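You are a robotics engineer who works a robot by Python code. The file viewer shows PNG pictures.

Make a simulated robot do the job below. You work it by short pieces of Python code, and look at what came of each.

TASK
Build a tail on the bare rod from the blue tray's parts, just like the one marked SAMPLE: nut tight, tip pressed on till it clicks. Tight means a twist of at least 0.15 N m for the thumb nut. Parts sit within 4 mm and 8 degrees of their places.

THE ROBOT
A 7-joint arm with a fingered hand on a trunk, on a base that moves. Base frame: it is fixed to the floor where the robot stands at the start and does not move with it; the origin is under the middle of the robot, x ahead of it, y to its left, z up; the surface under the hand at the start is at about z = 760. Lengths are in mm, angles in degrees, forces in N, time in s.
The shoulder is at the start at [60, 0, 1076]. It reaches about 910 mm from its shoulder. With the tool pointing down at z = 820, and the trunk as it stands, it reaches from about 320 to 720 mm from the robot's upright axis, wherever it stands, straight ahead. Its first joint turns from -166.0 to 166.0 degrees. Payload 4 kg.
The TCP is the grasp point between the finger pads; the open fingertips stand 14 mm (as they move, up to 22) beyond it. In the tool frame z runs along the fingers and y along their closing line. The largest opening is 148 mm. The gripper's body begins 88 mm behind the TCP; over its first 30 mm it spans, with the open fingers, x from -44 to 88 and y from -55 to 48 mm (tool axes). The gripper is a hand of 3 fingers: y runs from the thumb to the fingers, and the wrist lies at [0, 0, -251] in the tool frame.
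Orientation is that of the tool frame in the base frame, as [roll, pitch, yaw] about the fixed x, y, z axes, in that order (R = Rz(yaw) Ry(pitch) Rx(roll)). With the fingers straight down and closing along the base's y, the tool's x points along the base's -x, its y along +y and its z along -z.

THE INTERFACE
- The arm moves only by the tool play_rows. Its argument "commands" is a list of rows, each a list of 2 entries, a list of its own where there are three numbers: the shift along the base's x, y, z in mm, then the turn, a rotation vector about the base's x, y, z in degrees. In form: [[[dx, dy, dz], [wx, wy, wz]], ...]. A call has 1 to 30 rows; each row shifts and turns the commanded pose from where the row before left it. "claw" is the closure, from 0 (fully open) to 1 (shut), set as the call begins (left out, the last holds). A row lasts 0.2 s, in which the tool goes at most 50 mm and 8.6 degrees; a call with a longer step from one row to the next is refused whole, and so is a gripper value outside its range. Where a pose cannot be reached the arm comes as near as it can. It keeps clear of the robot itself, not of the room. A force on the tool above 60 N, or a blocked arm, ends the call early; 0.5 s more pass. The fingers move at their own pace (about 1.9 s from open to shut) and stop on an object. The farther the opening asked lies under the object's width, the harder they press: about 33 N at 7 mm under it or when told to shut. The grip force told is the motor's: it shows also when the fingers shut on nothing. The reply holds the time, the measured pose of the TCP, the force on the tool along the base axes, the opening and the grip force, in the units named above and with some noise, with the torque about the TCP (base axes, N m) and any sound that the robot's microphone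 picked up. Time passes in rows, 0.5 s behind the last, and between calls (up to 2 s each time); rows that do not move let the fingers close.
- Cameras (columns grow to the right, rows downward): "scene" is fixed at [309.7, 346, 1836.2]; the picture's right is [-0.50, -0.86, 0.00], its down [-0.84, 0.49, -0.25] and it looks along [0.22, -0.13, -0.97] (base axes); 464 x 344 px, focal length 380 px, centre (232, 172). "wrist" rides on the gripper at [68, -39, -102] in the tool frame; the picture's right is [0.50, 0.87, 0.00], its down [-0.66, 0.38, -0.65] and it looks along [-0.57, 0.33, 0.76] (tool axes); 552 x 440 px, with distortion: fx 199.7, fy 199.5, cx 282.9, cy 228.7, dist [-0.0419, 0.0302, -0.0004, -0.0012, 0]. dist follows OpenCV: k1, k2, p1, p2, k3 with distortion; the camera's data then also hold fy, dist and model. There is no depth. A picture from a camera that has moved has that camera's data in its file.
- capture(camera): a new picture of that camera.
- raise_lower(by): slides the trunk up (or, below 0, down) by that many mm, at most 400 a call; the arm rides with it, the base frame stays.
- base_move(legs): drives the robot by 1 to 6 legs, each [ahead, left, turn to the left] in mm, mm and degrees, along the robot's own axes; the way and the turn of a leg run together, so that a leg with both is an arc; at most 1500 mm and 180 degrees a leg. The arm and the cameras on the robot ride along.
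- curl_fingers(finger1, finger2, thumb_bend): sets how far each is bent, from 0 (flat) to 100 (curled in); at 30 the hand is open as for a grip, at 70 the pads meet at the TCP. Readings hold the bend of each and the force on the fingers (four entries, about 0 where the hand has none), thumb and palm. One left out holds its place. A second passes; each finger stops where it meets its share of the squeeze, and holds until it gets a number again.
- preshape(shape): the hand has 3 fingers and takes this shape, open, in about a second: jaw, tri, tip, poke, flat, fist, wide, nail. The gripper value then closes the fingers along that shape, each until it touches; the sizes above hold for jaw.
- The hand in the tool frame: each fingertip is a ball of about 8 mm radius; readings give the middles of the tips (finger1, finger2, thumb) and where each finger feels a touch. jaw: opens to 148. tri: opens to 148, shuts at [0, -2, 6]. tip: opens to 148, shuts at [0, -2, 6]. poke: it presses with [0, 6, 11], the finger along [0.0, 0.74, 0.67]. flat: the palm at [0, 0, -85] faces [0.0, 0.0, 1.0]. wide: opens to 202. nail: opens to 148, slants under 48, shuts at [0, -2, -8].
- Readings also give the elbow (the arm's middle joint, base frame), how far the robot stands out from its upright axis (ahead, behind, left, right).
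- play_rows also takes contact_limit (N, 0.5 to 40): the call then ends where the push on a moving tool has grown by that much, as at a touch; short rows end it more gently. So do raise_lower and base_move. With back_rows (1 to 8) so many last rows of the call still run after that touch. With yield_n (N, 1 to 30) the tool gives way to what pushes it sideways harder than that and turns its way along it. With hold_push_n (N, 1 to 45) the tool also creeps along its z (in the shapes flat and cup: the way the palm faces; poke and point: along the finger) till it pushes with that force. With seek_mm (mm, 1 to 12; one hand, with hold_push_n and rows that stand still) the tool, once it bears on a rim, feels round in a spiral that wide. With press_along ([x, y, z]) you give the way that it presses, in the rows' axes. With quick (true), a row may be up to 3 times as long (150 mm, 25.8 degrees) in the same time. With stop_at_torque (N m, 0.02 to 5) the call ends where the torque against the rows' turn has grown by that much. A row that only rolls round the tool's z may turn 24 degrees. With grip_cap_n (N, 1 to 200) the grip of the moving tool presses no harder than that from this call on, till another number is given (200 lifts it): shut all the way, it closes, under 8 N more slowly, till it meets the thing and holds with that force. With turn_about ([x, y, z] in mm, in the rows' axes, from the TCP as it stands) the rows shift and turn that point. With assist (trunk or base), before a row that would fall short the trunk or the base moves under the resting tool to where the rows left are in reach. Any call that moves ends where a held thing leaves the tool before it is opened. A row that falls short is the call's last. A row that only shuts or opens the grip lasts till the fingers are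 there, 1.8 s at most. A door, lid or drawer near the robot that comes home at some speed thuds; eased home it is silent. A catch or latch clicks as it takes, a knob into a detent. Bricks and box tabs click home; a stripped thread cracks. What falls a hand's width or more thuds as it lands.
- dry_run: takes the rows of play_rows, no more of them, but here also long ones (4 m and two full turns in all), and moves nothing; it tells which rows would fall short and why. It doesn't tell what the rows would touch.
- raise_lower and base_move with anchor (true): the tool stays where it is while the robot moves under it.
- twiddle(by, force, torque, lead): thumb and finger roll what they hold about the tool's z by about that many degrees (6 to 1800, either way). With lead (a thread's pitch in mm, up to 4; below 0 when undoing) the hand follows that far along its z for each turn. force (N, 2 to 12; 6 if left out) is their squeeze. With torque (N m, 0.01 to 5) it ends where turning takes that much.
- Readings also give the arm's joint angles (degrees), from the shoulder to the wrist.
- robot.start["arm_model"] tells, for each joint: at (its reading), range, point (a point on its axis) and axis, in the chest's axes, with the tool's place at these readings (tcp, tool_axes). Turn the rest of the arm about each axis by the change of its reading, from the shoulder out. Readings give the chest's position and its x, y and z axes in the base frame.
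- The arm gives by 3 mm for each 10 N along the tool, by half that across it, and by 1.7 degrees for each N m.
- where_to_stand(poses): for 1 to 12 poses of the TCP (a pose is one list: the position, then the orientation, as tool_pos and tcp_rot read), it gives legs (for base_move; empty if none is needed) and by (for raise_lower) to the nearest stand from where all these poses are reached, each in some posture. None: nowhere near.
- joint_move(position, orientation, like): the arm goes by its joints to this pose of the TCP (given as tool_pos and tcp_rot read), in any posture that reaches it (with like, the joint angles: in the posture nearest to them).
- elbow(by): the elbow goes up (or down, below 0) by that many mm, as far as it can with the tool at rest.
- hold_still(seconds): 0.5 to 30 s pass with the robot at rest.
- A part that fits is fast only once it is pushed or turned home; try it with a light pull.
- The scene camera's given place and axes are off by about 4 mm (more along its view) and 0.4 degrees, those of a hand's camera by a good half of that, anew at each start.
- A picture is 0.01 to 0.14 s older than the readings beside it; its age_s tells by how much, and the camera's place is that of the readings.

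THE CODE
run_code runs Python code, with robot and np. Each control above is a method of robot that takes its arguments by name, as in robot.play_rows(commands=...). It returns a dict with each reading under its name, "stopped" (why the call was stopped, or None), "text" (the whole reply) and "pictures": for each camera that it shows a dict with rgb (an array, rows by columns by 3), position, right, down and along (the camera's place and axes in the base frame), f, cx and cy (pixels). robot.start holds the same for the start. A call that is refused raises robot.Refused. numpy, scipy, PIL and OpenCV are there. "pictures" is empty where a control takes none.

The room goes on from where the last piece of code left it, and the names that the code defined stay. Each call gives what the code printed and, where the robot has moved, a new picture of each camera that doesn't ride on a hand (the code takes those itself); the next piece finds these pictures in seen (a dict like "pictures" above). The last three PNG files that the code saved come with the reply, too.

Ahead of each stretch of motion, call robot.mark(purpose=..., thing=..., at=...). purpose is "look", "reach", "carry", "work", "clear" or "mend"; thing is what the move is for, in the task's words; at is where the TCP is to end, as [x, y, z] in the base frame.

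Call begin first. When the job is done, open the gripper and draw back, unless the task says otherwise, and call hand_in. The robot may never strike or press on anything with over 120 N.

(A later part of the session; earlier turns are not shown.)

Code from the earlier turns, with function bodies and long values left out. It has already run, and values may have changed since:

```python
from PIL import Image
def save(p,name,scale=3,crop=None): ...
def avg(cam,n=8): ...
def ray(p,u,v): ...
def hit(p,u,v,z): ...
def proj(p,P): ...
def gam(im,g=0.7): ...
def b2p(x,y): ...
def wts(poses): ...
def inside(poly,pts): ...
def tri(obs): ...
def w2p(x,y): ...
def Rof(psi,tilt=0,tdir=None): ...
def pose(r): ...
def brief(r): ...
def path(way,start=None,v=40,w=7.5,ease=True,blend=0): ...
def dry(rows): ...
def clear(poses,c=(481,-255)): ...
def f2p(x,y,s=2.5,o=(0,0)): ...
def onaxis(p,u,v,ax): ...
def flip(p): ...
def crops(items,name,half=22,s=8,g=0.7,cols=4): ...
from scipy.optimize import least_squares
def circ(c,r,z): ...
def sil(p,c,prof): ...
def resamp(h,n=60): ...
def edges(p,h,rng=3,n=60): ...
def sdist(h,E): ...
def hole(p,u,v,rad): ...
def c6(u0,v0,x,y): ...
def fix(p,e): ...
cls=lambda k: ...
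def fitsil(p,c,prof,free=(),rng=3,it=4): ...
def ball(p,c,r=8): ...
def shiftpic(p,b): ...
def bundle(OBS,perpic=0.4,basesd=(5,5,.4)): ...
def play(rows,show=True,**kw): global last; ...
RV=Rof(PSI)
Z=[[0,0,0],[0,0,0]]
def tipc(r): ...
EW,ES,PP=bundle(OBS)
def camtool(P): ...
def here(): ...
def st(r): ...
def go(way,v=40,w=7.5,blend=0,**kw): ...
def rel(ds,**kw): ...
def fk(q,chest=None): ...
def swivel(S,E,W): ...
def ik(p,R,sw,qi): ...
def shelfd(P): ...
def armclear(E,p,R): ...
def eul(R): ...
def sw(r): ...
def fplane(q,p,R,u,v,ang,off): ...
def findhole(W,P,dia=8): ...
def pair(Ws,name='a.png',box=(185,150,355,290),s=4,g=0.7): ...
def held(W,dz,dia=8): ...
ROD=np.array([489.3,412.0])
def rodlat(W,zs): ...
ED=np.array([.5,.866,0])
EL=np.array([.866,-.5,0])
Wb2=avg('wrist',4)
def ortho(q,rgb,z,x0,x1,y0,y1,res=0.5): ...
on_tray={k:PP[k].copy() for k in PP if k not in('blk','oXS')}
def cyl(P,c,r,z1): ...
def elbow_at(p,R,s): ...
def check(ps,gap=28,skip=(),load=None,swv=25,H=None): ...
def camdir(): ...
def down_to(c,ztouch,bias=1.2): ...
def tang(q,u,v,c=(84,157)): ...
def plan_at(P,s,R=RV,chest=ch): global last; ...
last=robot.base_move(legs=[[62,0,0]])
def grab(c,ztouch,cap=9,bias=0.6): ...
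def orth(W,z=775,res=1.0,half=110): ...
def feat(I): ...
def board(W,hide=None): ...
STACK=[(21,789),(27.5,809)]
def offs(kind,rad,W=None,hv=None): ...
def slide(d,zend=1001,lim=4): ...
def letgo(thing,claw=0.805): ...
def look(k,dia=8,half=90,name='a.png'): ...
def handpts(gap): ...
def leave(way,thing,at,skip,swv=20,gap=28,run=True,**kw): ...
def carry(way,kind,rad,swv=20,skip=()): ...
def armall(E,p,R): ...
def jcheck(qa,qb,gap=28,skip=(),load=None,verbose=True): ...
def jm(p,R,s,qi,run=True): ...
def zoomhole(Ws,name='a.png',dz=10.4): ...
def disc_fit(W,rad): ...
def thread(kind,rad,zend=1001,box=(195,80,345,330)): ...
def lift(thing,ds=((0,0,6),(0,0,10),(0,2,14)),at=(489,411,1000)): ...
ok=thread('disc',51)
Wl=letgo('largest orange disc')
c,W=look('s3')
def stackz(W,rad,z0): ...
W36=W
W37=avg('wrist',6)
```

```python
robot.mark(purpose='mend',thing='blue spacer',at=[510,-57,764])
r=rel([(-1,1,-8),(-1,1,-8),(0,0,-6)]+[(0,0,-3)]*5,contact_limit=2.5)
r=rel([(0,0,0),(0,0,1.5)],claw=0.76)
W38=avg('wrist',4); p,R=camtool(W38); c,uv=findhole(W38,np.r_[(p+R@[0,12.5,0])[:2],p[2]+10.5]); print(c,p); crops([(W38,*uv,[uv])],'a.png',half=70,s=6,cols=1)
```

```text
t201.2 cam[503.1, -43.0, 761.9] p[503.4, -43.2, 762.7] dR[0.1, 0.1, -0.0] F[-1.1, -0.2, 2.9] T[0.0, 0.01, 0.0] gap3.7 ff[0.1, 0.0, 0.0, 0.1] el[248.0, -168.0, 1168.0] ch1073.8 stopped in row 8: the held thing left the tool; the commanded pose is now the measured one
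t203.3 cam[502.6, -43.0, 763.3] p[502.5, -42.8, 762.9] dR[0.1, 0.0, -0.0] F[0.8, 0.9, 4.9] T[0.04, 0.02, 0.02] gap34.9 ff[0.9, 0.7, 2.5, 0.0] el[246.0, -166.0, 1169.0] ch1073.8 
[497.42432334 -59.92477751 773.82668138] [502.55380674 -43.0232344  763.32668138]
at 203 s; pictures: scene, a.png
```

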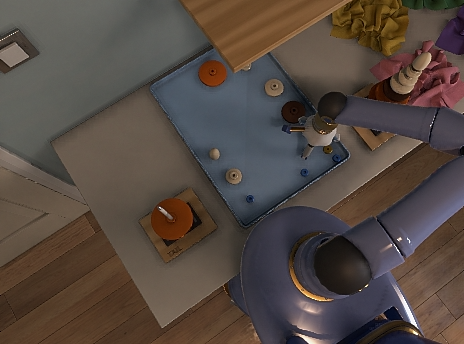

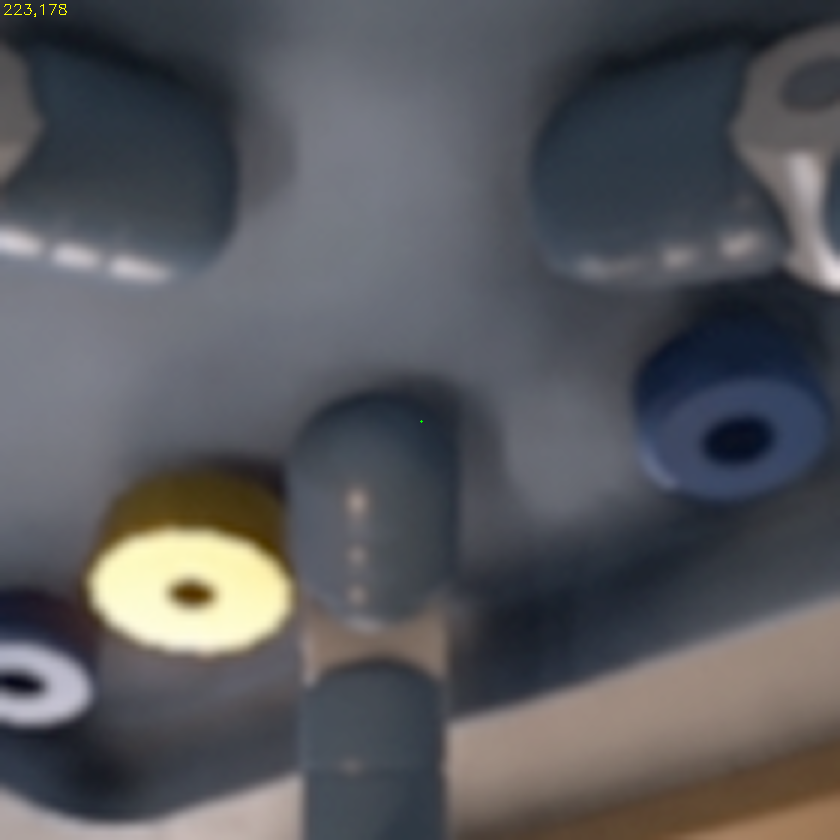

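```python
q=fix(W38,EW); u,v=hole(W38,223+738/6,178+440/6,9); c=hit(q,u,v,773.8); print(c)
on_tray['s3']=np.r_[c[:2],774.6]
for x,y in[(460,720),(650,662),(838,600)]: print('rim',hit(q,223+x/6,178+y/6,778).round(1))
print('nut',findhole(W38,PP['nut'],6)[0],'s6',findhole(W38,PP['s6'])[0])
Image.fromarray(ortho(q,W38['rgb'],777,395,660,-130,0,res=0.25)).save('a.png')
Image.fromarray(ortho(fix(W36,EW),W36['rgb'],777,395,660,-130,0,res=0.25)).save('b.png')
```

```text
[527.02403963 -80.74211186 773.8       ]
rim [ 475.5 -112.7  778. ]
rim [ 503.8 -112.4  778. ]
rim [ 529.2 -111.2  778. ]
nut [458.66067288 -70.99866973 776.1170284 ] s6 [438.23471439 -67.62811795 774.59079539]
at 203 s; pictures: a.png, b.png
```

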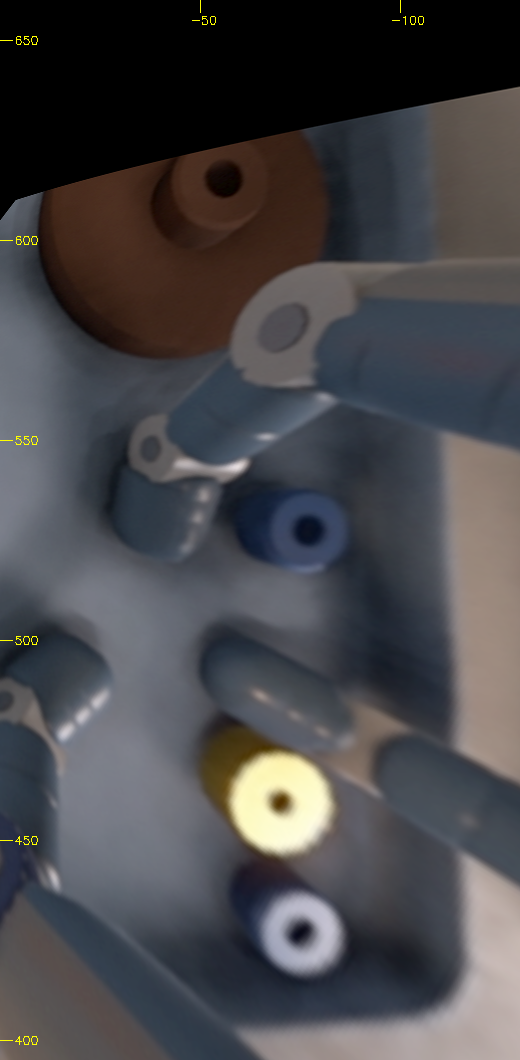

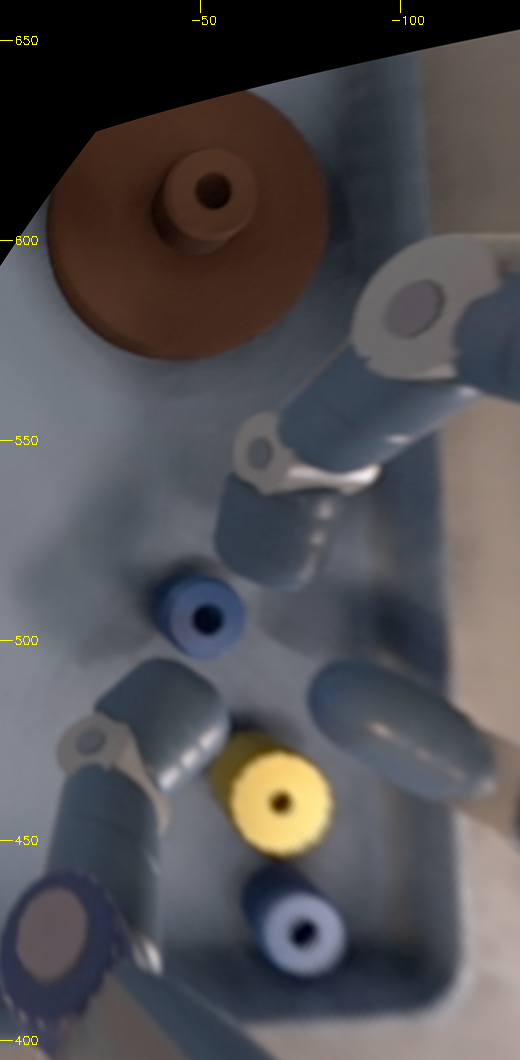

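```python
def tipw(r,i):
    p,R=here(); return p+R@np.array(r['fingertips'][i])
c=on_tray['s3']; t=c[:2]+22*np.array([.5,.866])
robot.mark(purpose='mend',thing='blue spacer',at=[round(t[0]),round(t[1]),775])
p,_=here()
r=go([([p[0],p[1],783],RV),([t[0],t[1],784],RV)],v=14,claw=0.81)
W39=avg('wrist',3); print(tipw(r,1),c); pair([W39],box=(175,130,365,300),s=5)
```

```text
t204.4 cam[503.3, -42.6, 770.0] p[503.0, -42.1, 770.5] dR[0.1, 0.0, 0.1] F[-0.5, 0.1, -0.3] T[0.01, -0.01, -0.01] gap23.4 ff[0.0, 0.0, 0.1, 0.0] el[246.0, -167.0, 1174.0] ch1073.8 stopped in row 3: the held thing left the tool; the commanded pose is now the measured one
[495.19076654 -56.53078139 780.70700008] [527.02403963 -80.74211186 774.6       ]
at 204 s; pictures: scene, a.png
```

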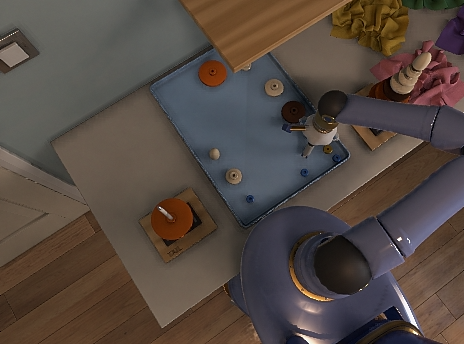

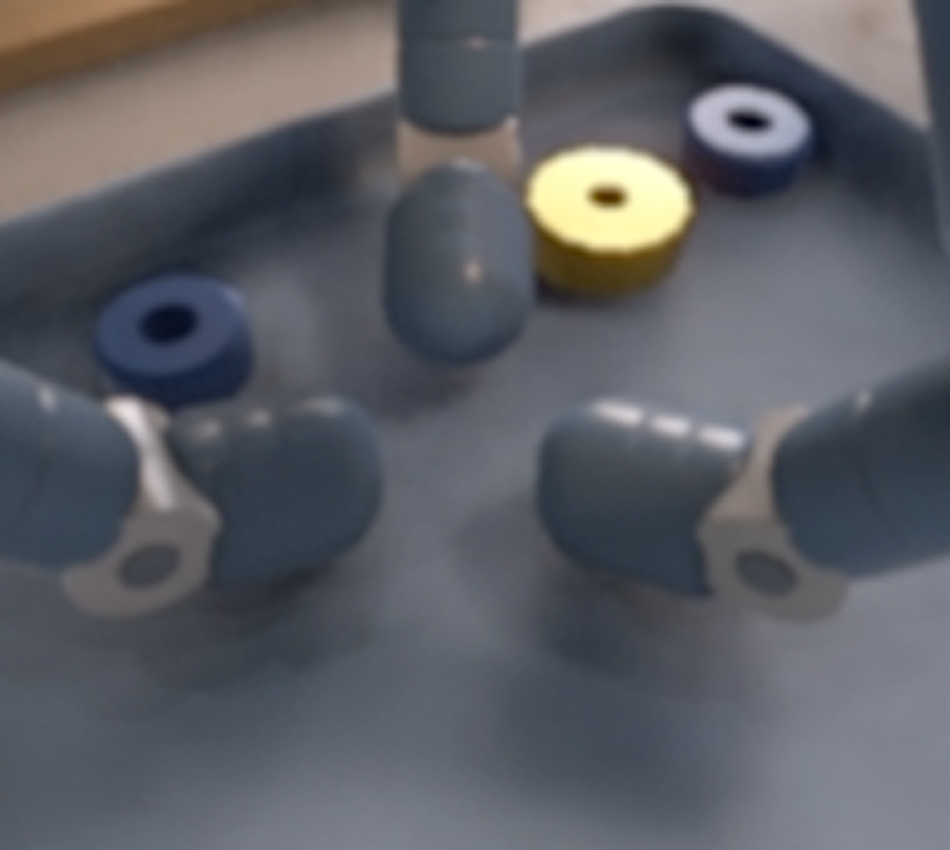

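```python
p,_=here()
r=go([([p[0],p[1],783],RV),([t[0],t[1],784],RV)],v=14,claw=0.80)
W39=avg('wrist',3); print(tipw(r,1),c,r['fingertips']); pair([W39],box=(175,130,365,300),s=5)
```

```text
t205.9 cam[536.2, -61.6, 784.2] p[536.6, -60.8, 784.0] dR[0.1, 0.2, -0.0] F[0.6, -0.4, -1.2] T[0.02, -0.01, 0.0] gap29.7 ff[0.0, 0.1, 0.0, 0.0] el[263.0, -164.0, 1172.0] ch1072.8 
[525.54445709 -81.91401667 792.75621362] [527.02403963 -80.74211186 774.6       ] [[19.2, 10.5, -8.0], [-19.4, 12.3, -8.6], [0.8, -22.9, -8.1]]
at 206 s; pictures: scene, a.png
```

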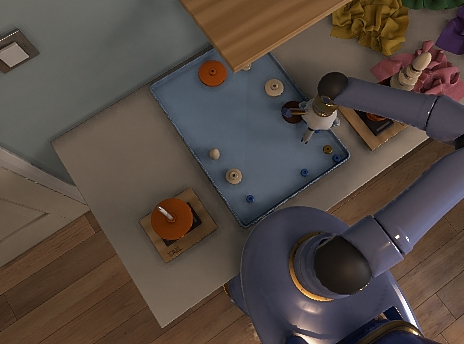

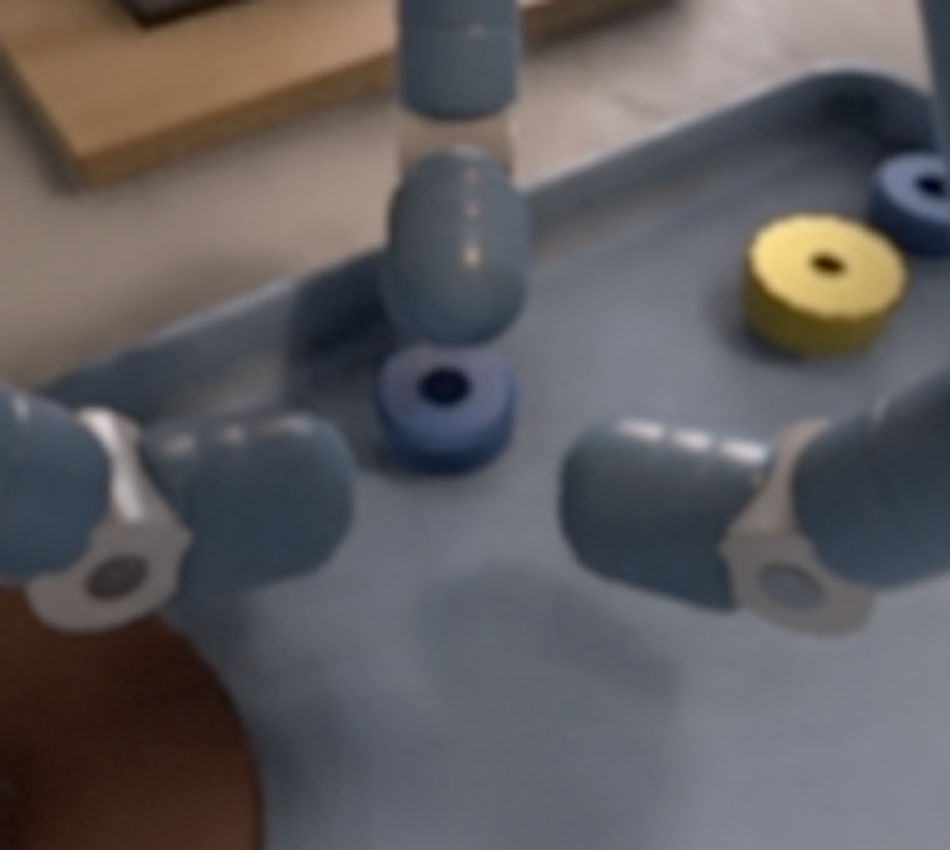

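```python
c,uv=findhole(W39,c); d=c-tipw(last,1); print(c,d)
r=rel([(d[0],d[1],-3),(0,0,-3),(0,0,-3),(0,0,-2),(0,0,-2),(0,0,-2)],contact_limit=2); print(r.get('touch'))
assert r['stopped'] and 770<here()[0][2]<777
r=rel([(0,0,0),(-1,3,0),(-2,6,0),(-3,8,0),(-3,8,0),(-2,5,0)],hold_push_n=2.5)
W40=avg('wrist',3); print(tipw(r,1),r.get('touch')); pair([W40],box=(175,130,365,300),s=5)
```

```text
[526.5585572  -80.51454526 774.6       ] [  1.01410011   1.3994714  -18.15621362]
t207.5 cam[537.9, -60.7, 772.6] p[538.3, -59.7, 773.6] dR[-0.0, 0.1, 0.0] F[1.4, -0.3, 1.8] T[-0.07, 0.05, 0.0] gap29.7 ff[0.0, 2.2, 0.0, 0.0] el[265.0, -164.0, 1172.0] ch1072.8 stopped in row 6: the force on the tool changed by as much as was asked; the commanded pose now lies on the row's line, as far along as the tool got
[None, [-17.3, 5.4, -0.7], None]
t209.6 cam[525.7, -29.9, 773.1] p[527.5, -29.7, 775.0] dR[-0.0, 0.2, -0.1] F[-0.2, -0.5, 3.5] T[-0.07, 0.0, 0.01] gap29.7 ff[0.0, 3.4, 0.0, 0.0] el[270.0, -158.0, 1177.0] ch1072.8 
[513.94962248 -49.1307428  781.0103224 ] [None, [-16.9, 8.8, 0.8], None]
at 210 s; pictures: scene, a.png
```

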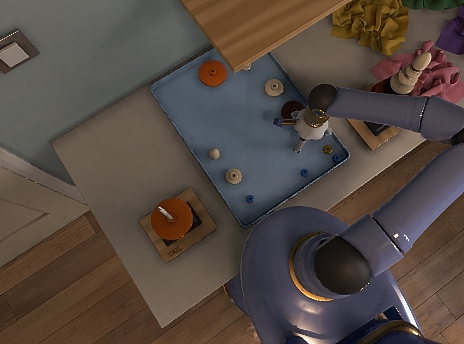

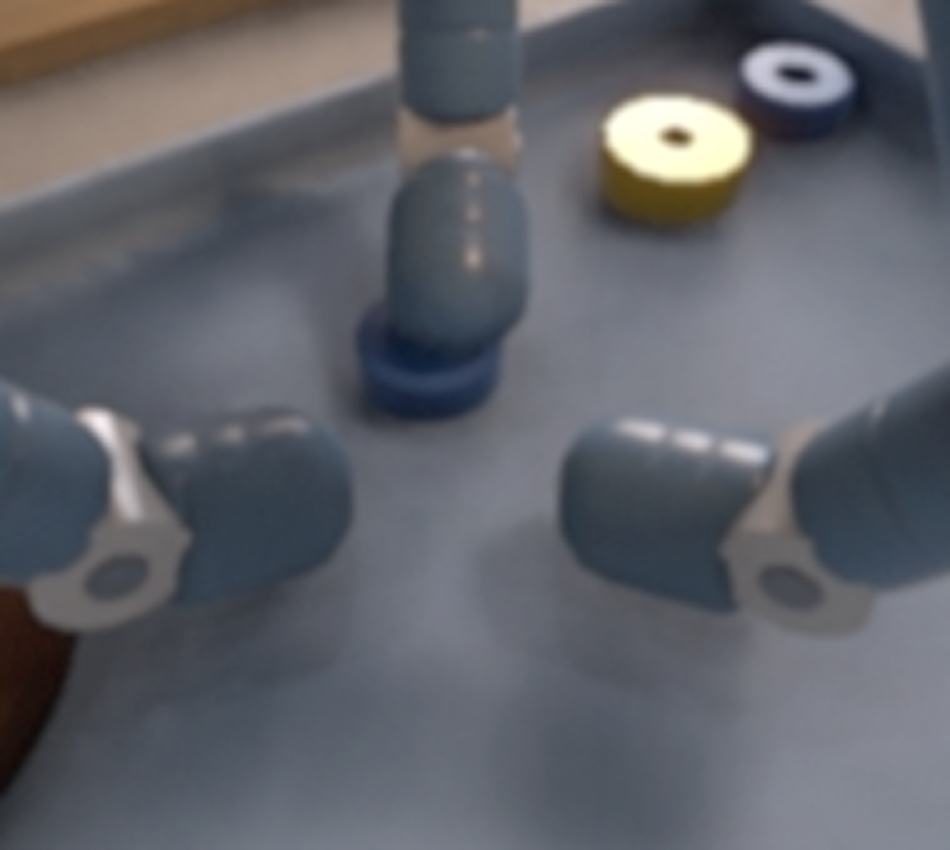

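```python
def grab(c,ztouch,cap=9,bias=0.6,dz=None,dia=8):
    r=down_to(c,ztouch,bias); z=here()[0][2]
    assert r['stopped'] and abs(z-ztouch)<3.5,('touch height',z)
    dz=dz or (10.4 if ztouch>770 else 12.3)
    W=avg('wrist',3); hv=held(W,dz,dia); hv[2]=0; hv+=0.7*(here()[1]@[0.5,0.866,0])*[1,1,0]; print('  off centre',hv.round(1)); globals()['Wg']=W
    assert np.linalg.norm(hv)<7
    if np.linalg.norm(hv)>2.5:
        rel([(hv[0]*.45,hv[1]*.45,0.8),(hv[0]*.45,hv[1]*.45,0)]); W=avg('wrist',3); hv=held(W,dz-.8,dia); hv[2]=0; print('  off centre',hv.round(1)); assert np.linalg.norm(hv)<4
    r=play([Z,Z],claw=1.0,grip_cap_n=cap,hold_push_n=2); print(tipc(r),r.get('touch')); assert np.linalg.norm(tipc(r)[0][:2])<5; return r
p,_=here(); on_tray['s3']=np.array([516.5,-52.5,774.6])
r=go([([p[0],p[1],782],RV),([516.5,-52.5,783],RV)],v=10)
c,W=look('s3')
r=grab(c,763.5); del on_tray['s3']; lift('blue spacer')
pair([Wg,avg('wrist',2)])
```

```text
t211.1 cam[518.5, -53.0, 781.4] p[518.8, -53.0, 781.0] dR[0.1, 0.1, -0.0] F[0.2, -1.2, 0.9] T[-0.03, 0.0, -0.04] gap29.6 ff[0.0, 0.1, 0.0, 0.1] el[254.0, -159.0, 1185.0] ch1072.8 
s3 [518.3 -51.3 774.6] hand [518.5 -53.  781.4]
t212.9 cam[519.4, -52.2, 763.3] p[518.2, -51.4, 764.3] dR[0.1, 0.1, 0.0] F[0.7, 0.4, 0.3] T[-0.02, 0.03, 0.01] gap30.2 ff[0.2, 0.6, 0.3, 0.0] el[259.0, -164.0, 1176.0] ch1072.2 stopped in row 7: the force on the tool changed by as much as was asked; the commanded pose now lies on the row's line, as far along as the tool got
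  off centre [ 0.3 -0.4  0. ]
t214.3 cam[518.7, -51.7, 762.9] p[520.0, -50.3, 763.6] dR[0.1, 0.1, 0.0] F[0.6, 0.1, 0.2] T[0.0, 0.01, -0.02] gap18.8 ff[6.4, 6.5, 5.9, 0.1] el[259.0, -164.0, 1176.0] ch1072.2 mean force: [-0.12, 0.25, 0.46]
(array([-0.18492663, -0.1328767 , -8.76666667]), np.float64(15.968194145655513)) [[8.6, 5.5, -7.0], [-8.8, 5.5, -7.9], [0.5, -11.0, -9.7]]
t215.3 cam[518.6, -49.6, 794.1] p[518.8, -46.4, 794.1] dR[-0.0, -0.1, -0.0] F[0.2, 0.0, 0.1] T[0.01, 0.01, -0.01] gap18.7 ff[6.4, 6.5, 5.7, 0.0] el[252.0, -156.0, 1196.0] ch1072.2
at 215 s; pictures: scene, a.png
```

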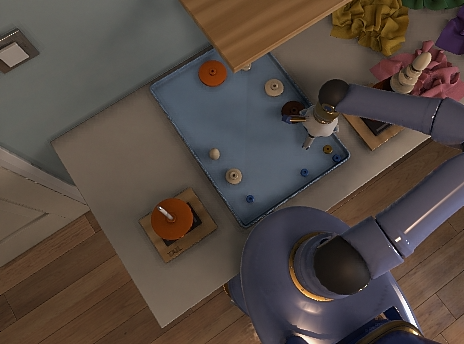

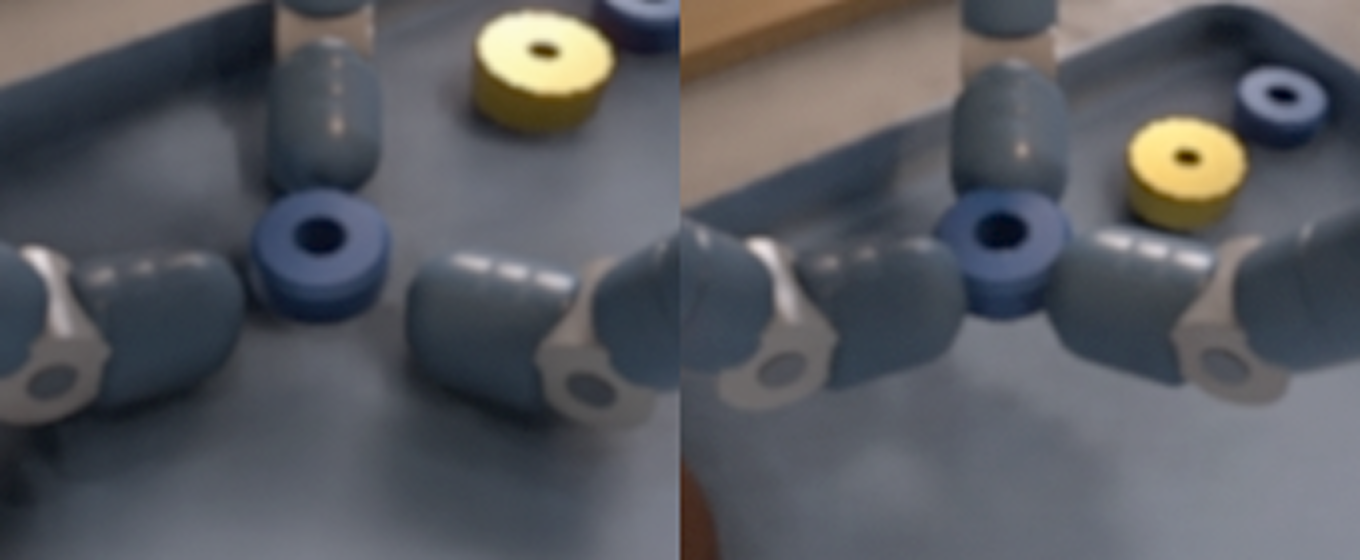

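```python
carry([([515,20,870],RV),([505,330,1095],RV)],'sp',11,swv=-60)
ok=thread('sp',11); print(ok)
```

```text
17 {'rod': 12, 'bS': 30, 'nut': 36}
t219.1 cam[488.5, 411.5, 1082.8] p[488.5, 412.4, 1084.3] dR[-0.1, 0.1, 0.0] F[-0.9, 0.1, -0.1] T[0.02, -0.03, -0.04] gap17.9 ff[9.8, 9.3, 7.3, 0.0] el[369.0, 113.0, 1368.0] ch1072.1 
  hole off the rod: side -0.4 depth -1.6 (z 1082.8)
t219.9 cam[488.9, 412.1, 1078.0] p[490.2, 413.8, 1078.3] dR[-0.0, 0.1, 0.0] F[0.2, 0.2, 0.4] T[0.05, -0.01, -0.01] gap17.9 ff[9.8, 9.2, 7.4, 0.0] el[367.0, 114.0, 1369.0] ch1072.1 
  hole off the rod: side -0.2 depth 1.4 (z 1078.0)
t223.7 cam[489.0, 412.6, 1000.8] p[489.3, 412.7, 1001.2] dR[0.0, 0.1, -0.0] F[0.0, 0.2, -0.2] T[-0.02, 0.05, 0.01] gap17.4 ff[9.7, 9.1, 8.5, 0.0] el[386.0, 123.0, 1357.0] ch1072.1 
  hole off the rod: side 0.3 depth -1.1 (z 1000.8)
True
at 224 s; pictures: scene, a.png
```

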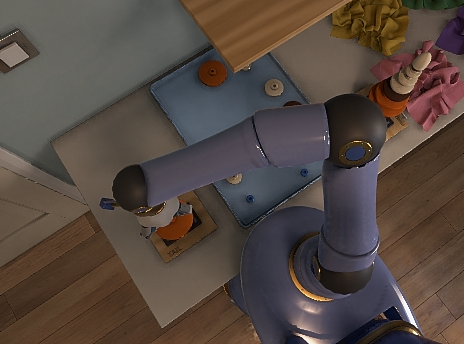

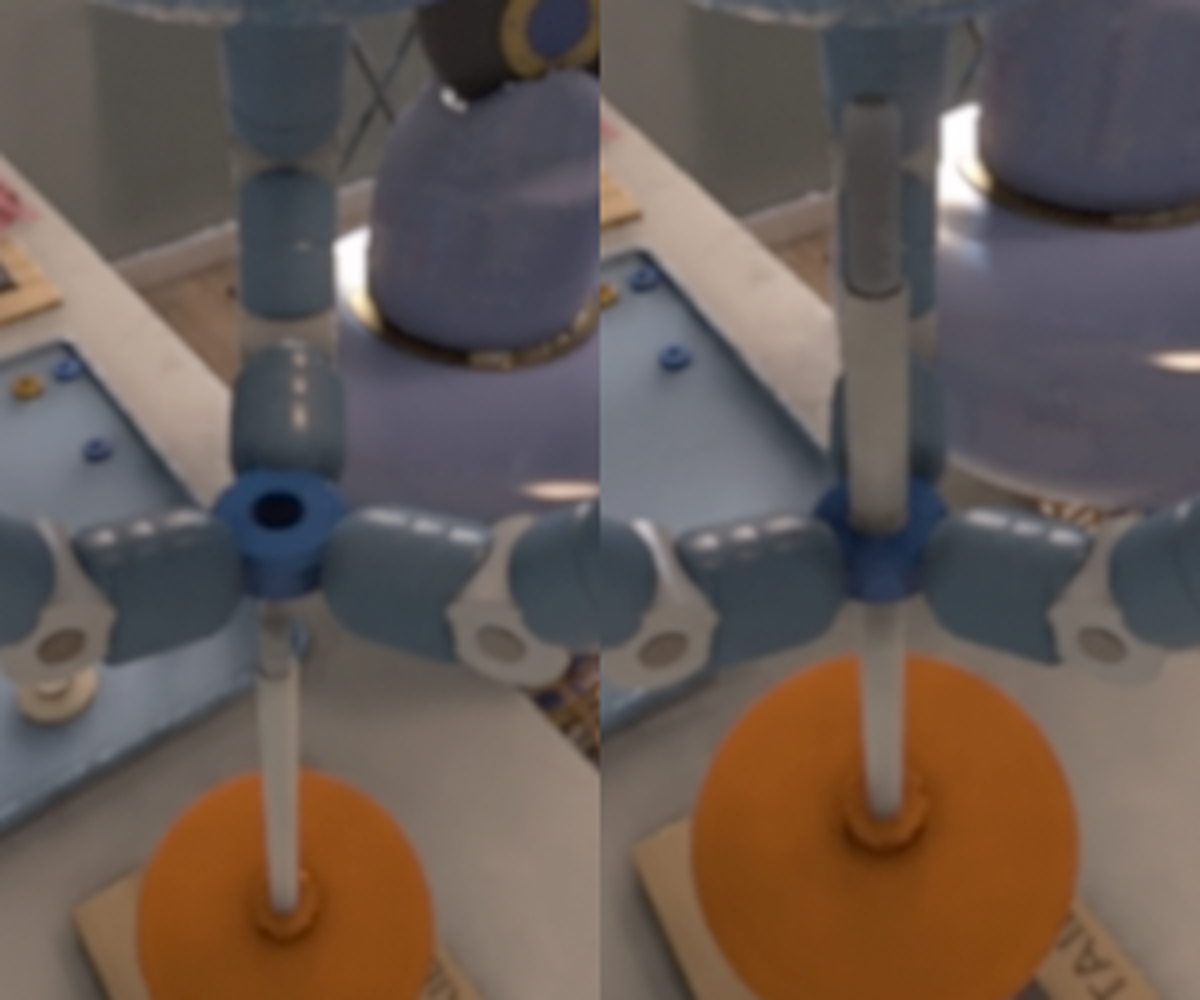

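```python
Wl=letgo('blue spacer'); pair([Wl],'b.png',box=(185,190,355,390),s=4); STACK.append((11,909))
leave([([510,345,1095],RV),([555,170,910],RV)],'third large orange disc',[844,96,776],('oM',),swv=-45)
print(last['joint angles'])
jm([610,115,792],RV,-108,[60,100,90,110,-100,90,110],run=False)
for P in([610,115,792],[650,112,782],[700,108,782],[760,103,786],[844,96,789],[844,96,776]):
    P=np.array(P,float); E,L=elbow_at(P,RV,-105); print(P,E.round(),round(L),armall(E,P,RV))
```

```text
t224.9 cam[488.9, 412.8, 1001.1] p[489.2, 412.9, 1001.4] dR[0.1, 0.0, -0.0] F[-0.4, -0.3, 0.6] T[0.02, -0.01, -0.04] gap27.4 ff[0.0, 0.1, 0.0, 0.1] el[386.0, 123.0, 1357.0] ch1072.1 mean force: [-0.24, -0.02, 0.16] | heard: thud
13 {'rod': 10}
t228.0 cam[556.0, 168.5, 908.3] p[555.9, 170.2, 909.6] dR[0.0, -0.1, 0.1] F[0.3, 0.1, -0.2] T[-0.03, -0.01, -0.01] gap28.0 ff[0.1, 0.1, 0.0, 0.0] el[356.0, -33.0, 1311.0] ch1072.1 
swivel -45 shelf 57.0
[61.2, 43.9, 80.9, 127.2, -53.6, 58.4, 111.5]
arm {'shelf': np.float64(10.0), 'sample': 65, 'rod': 221, 'hand-shelf': 80} hand {'egg': 39}
[610. 115. 792.] [ 389. -118.  989.] 405 {'shelf': np.float64(26.0), 'sample': 64, 'rod': 266}
[650. 112. 782.] [ 410. -103.  988.] 446 {'shelf': np.float64(20.0), 'sample': 66, 'rod': 279}
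[700. 108. 782.] [438. -81. 995.] 496 {'shelf': np.float64(20.0), 'sample': 78, 'rod': 305}
[760. 103. 786.] [ 472.  -46. 1007.] 556 {'shelf': np.float64(16.0), 'sample': 110, 'rod': 299}
[844.  96. 789.] [ 524.   39. 1033.] 640 {'shelf': np.float64(13.0), 'sample': 201, 'rod': 264}
[844.  96. 776.] [ 523.   41. 1026.] 640 {'shelf': np.float64(26.0), 'sample': 201, 'rod': 262}
at 228 s; pictures: scene, b.png
```

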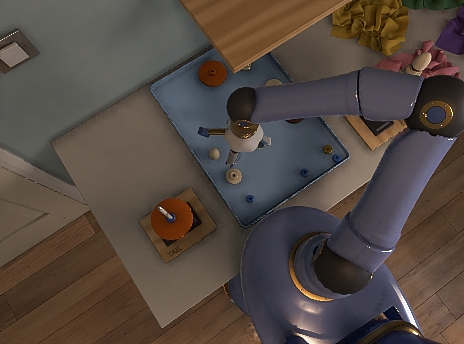

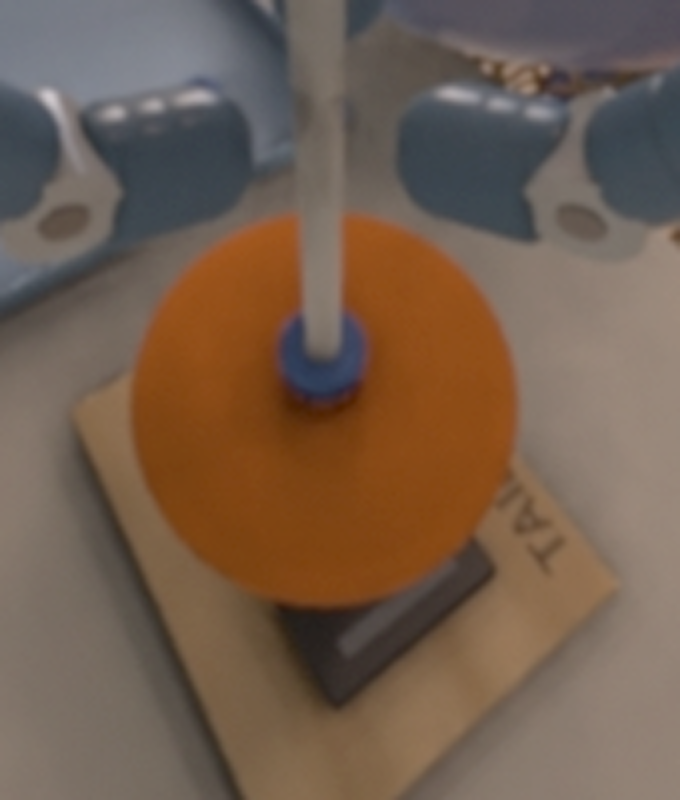

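```python
print('oL hub top',stackz(Wl,51,899))
jm([585,115,792],RV,-110,[60,100,90,110,-100,90,110])
assert sw(last)<-98
r=go([([640,112,781],RV),([735,105,781],RV)],v=35); print(sw(r),armall(r['elbow'],*here()),r['joint angles'])
W41=avg('wrist',3); save(gam(flip(W41)),'a.png',2)
```

```text
oL hub top [9.037e+02 5.080e+01 1.000e-01]
arm {'shelf': np.float64(29.0), 'sample': 65, 'rod': 221, 'hand-shelf': 81} hand {}
t230.3 cam[584.6, 114.3, 792.0] p[585.6, 114.8, 792.4] dR[-0.0, -0.2, 0.3] F[0.3, -0.5, 0.5] T[0.03, 0.02, 0.0] gap28.0 ff[0.0, 0.1, 0.0, 0.0] el[373.0, -127.0, 992.0] ch1073.8  [65.9, 104.9, 93.3, 122.8, -101.0, 100.7, 115.1] -105 {'shelf': np.float64(45.0), 'sample': 68, 'rod': 258}
t231.9 cam[736.2, 104.0, 778.8] p[737.1, 104.7, 780.8] dR[0.2, 0.3, -0.2] F[0.2, 0.5, 0.9] T[0.0, -0.01, -0.02] gap28.0 ff[0.0, 0.0, 0.0, 0.1] el[461.0, -69.0, 1031.0] ch1071.3 
-95 {'shelf': np.float64(23.0), 'sample': 93, 'rod': 308} [47.6, 96.6, 90.8, 85.8, -96.3, 90.4, 98.4]
at 232 s; pictures: scene, a.png
```

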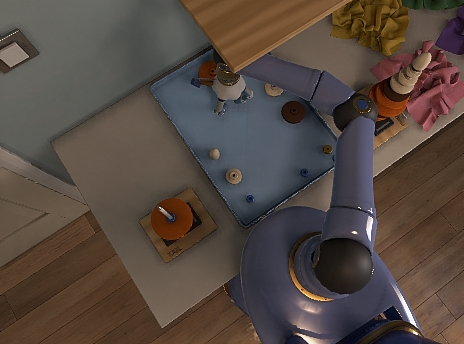

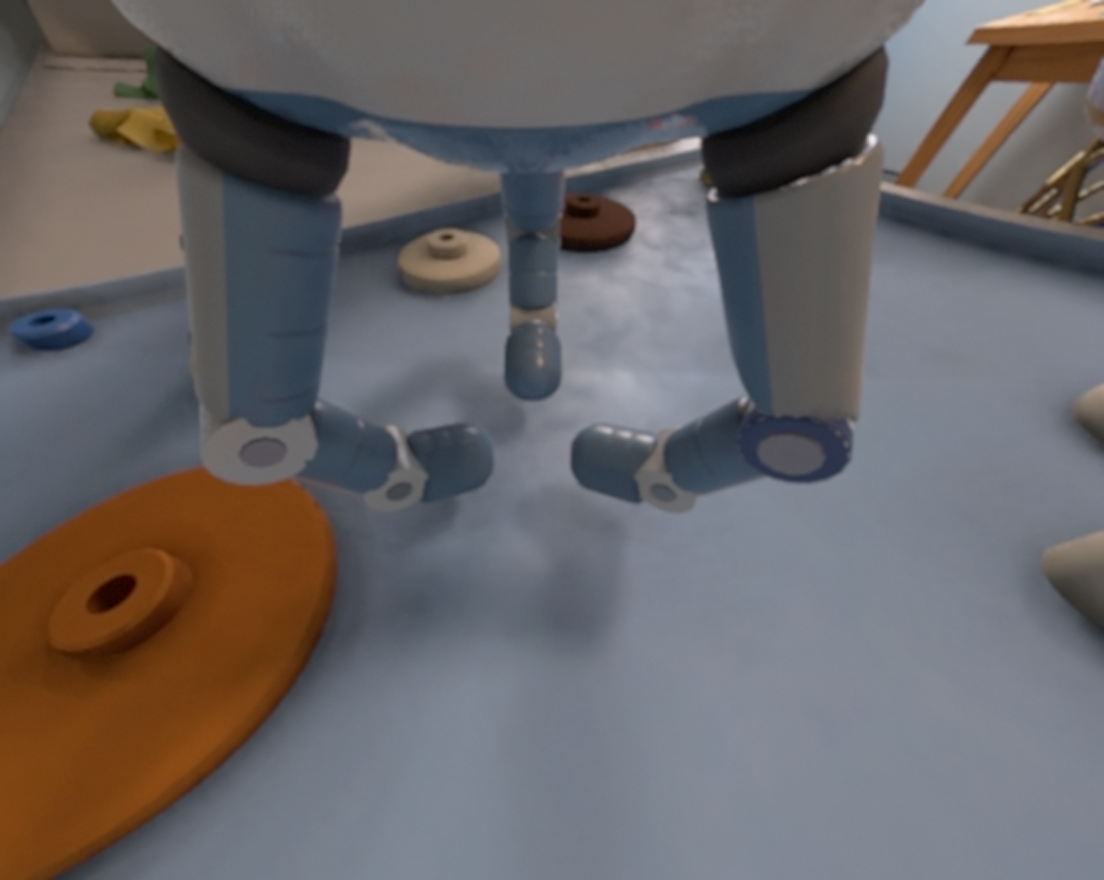

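```python
c,uv=findhole(W41,PP['oM']); print(c)
last=robot.elbow(by=-55); print(st(last),sw(last),last['joint angles'])
r=go([([775,102,788],RV),([812,99,789],RV)],v=30); print(sw(r),armall(r['elbow'],*here()))
assert armall(r['elbow'],*here())['shelf']>8 and sw(r)<-97
r=go([([c[0],c[1],788.5],RV)],v=20); print(sw(r),armall(r['elbow'],*here()))
c,W=look('oM')
```

```text
[844.42582829  97.10870331 783.89537177]
t232.8 cam[737.3, 104.9, 779.1] p[737.1, 104.6, 780.5] dR[0.3, 0.1, -0.2] F[0.0, 0.1, -0.1] T[0.01, -0.03, 0.03] gap28.0 ff[0.0, 0.0, 0.1, 0.0] el[456.0, -52.0, 975.0] ch1073.4  -113 [46.1, 108.9, 104.6, 85.9, -110.0, 102.4, 95.5]
t234.0 cam[809.3, 98.5, 792.2] p[810.7, 99.3, 792.3] dR[-0.4, 0.2, -0.2] F[0.1, -0.4, -0.5] T[0.01, 0.01, 0.01] gap28.0 ff[0.1, 0.0, 0.1, 0.0] el[502.0, -6.0, 1038.0] ch1069.6 
-99 {'shelf': np.float64(10.0), 'sample': 156, 'rod': 287}
t235.1 cam[844.5, 96.0, 785.5] p[844.9, 97.7, 786.5] dR[0.1, 0.1, 0.2] F[0.0, -0.2, -0.3] T[0.02, -0.02, 0.0] gap28.0 ff[0.0, 0.0, 0.1, 0.0] el[523.0, 39.0, 1042.0] ch1069.6 
-97 {'shelf': np.float64(13.0), 'sample': 202, 'rod': 266}
oM [844.2  96.1 783.9] hand [844.5  96.  785.5]
at 235 s; pictures: scene, a.png
```

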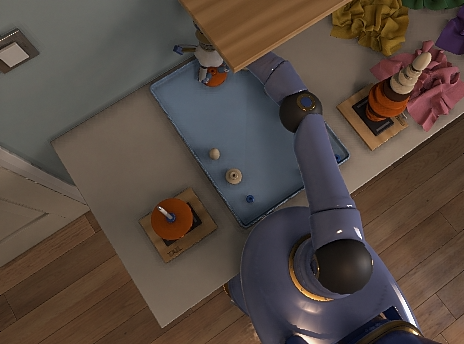

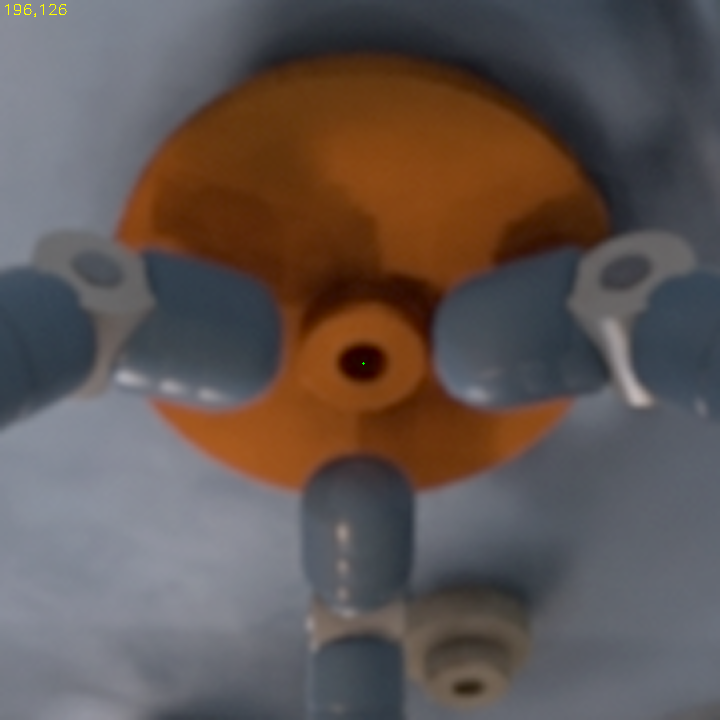

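```python
r=grab(c,775,cap=10); del on_tray['oM']
lift('third large orange disc',((0,0,6),(-10,1,2),(-25,2,0),(-30,2,0),(-20,1,0))); print(sw(last),armall(last['elbow'],*here()))
assert sw(last)<-90
r=go([([650,110,782],RV)],v=35); print(sw(r),armall(r['elbow'],*here()))
pair([avg('wrist',2)],box=(155,150,385,330))
```

```text
t236.8 cam[845.8, 97.4, 775.5] p[845.1, 99.5, 776.5] dR[0.1, -0.1, 0.2] F[0.0, 0.4, 2.1] T[-0.02, 0.0, -0.01] gap29.1 ff[0.4, 0.5, 0.8, 0.1] el[525.0, 38.0, 1038.0] ch1069.6 stopped in row 6: the force on the tool changed by as much as was asked; the commanded pose now lies on the row's line, as far along as the tool got
  off centre [ 0.6 -0.4  0. ]
t237.7 cam[842.8, 99.0, 775.7] p[845.3, 98.7, 776.0] dR[0.0, -0.1, 0.3] F[-0.8, 0.4, 2.6] T[0.0, 0.0, -0.01] gap17.9 ff[1.3, 1.6, 3.4, 0.0] el[525.0, 38.0, 1038.0] ch1069.6 mean force: [-0.24, 0.01, 2.1]
(array([ 0.82080355,  3.01143702, -8.43333333]), np.float64(17.91900701896114)) [[13.0, 7.0, -5.0], [-11.5, 8.0, -4.5], [0.3, -11.2, -4.4]]
t239.2 cam[760.2, 105.1, 782.8] p[760.9, 105.2, 782.2] dR[-0.0, -0.3, 0.3] F[-0.7, 0.8, 0.1] T[-0.03, 0.02, -0.01] gap17.7 ff[8.5, 8.1, 6.3, 0.0] el[475.0, -51.0, 1029.0] ch1070.0 
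-97 {'shelf': np.float64(19.0), 'sample': 109, 'rod': 302}
t240.7 cam[647.0, 110.0, 782.1] p[648.3, 109.7, 781.9] dR[0.2, 0.1, -0.3] F[0.5, 0.3, 0.4] T[0.03, -0.02, 0.0] gap17.6 ff[8.8, 7.9, 6.3, 0.0] el[409.0, -111.0, 1029.0] ch1073.4 
-95 {'shelf': np.float64(20.0), 'sample': 68, 'rod': 280}
at 241 s; pictures: scene, a.png
```

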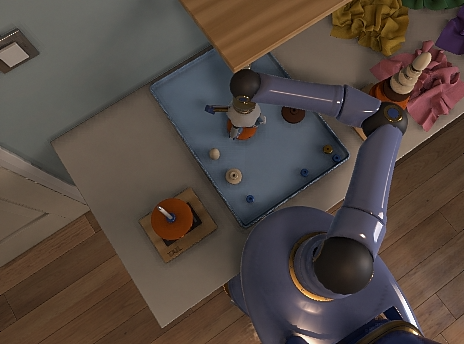

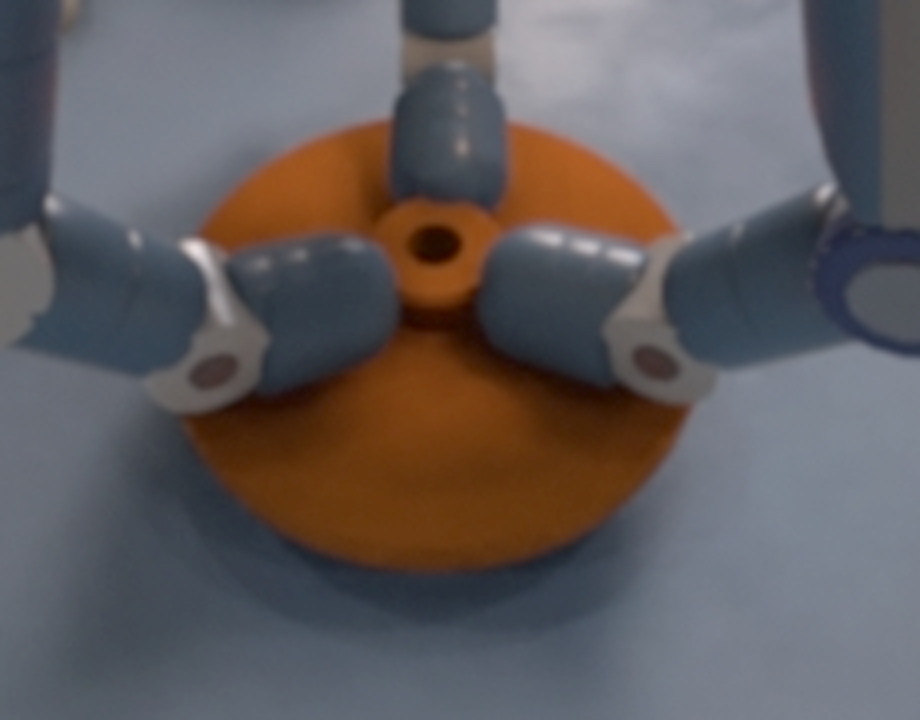

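```python
carry([([595,115,788],RV),([560,130,840],RV),([540,170,920],RV),([510,320,1108],RV)],'disc',44,swv=-90); print(sw(last),last['joint angles'])
W42=avg('wrist',4); d,hv,_=offs('disc',44,W42); print(hv,RV@tipc(last)[0],board(W42,44),disc_fit(W42,43.5)); pair([W42],box=(155,150,385,390),s=4)
```

```text
16 {'rod': 10, 'shelf': 20, 'egg': 34}
t244.3 cam[489.1, 410.6, 1093.6] p[489.2, 411.4, 1094.2] dR[-0.1, 0.3, 0.2] F[-0.2, -0.8, -0.4] T[0.02, -0.04, 0.0] gap16.9 ff[10.3, 8.9, 7.3, 0.0] el[439.0, 92.0, 1311.0] ch1070.6 
-60 [23.5, 46.4, 104.6, 102.4, -44.2, 91.9, 145.3]
  hole off the rod: side 2.2 depth -1.1 (z 1093.6)
[ 0.82686032 -0.04611972 10.4       ] [ 1.53929267 -0.40221694  8.8       ] (np.float64(0.03), np.float64(-0.35), 6433) [ 0.61 -0.79 10.09  1.76  0.19]
at 244 s; pictures: scene, a.png
```

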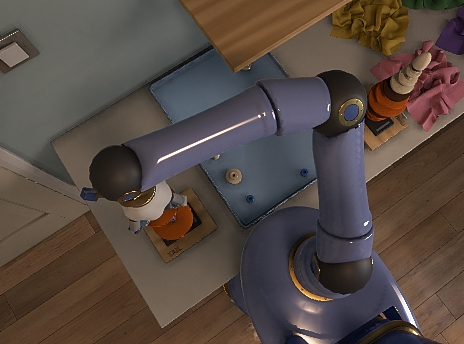

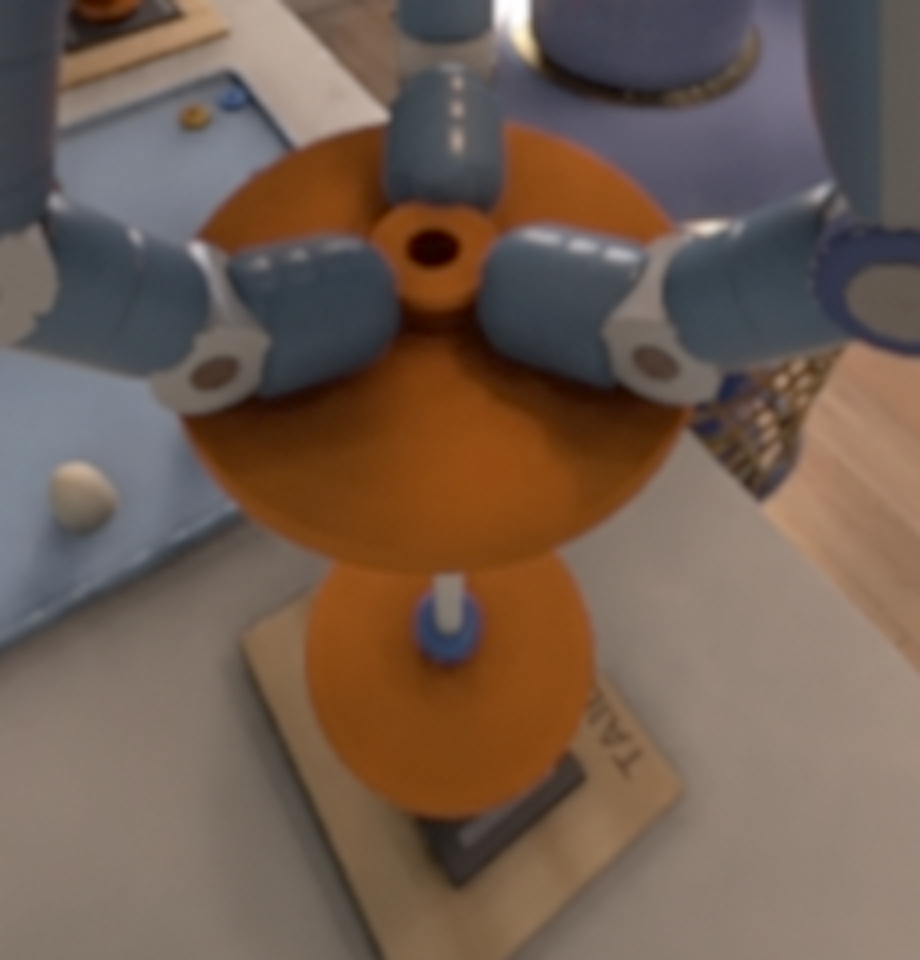

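```python
ok=thread('disc',44); print(ok)
```

```text
hole off the rod: side 2.1 depth -1.1 (z 1093.6)
t245.2 cam[490.4, 412.8, 1087.2] p[490.4, 413.0, 1089.3] dR[-0.1, 0.2, 0.2] F[0.3, -0.6, -0.1] T[0.01, 0.0, -0.02] gap16.9 ff[10.3, 8.8, 7.2, 0.0] el[441.0, 92.0, 1308.0] ch1070.6 
  hole off the rod: side 1.6 depth 1.7 (z 1087.2)
t249.4 cam[488.0, 410.3, 1001.6] p[487.9, 410.9, 1001.4] dR[-0.1, 0.1, 0.3] F[0.3, -0.4, -0.6] T[-0.01, -0.02, -0.03] gap17.0 ff[10.9, 9.7, 8.4, 0.0] el[454.0, 90.0, 1295.0] ch1070.6 
  hole off the rod: side -0.4 depth -0.6 (z 1001.6)
True
at 249 s; pictures: scene, a.png
```

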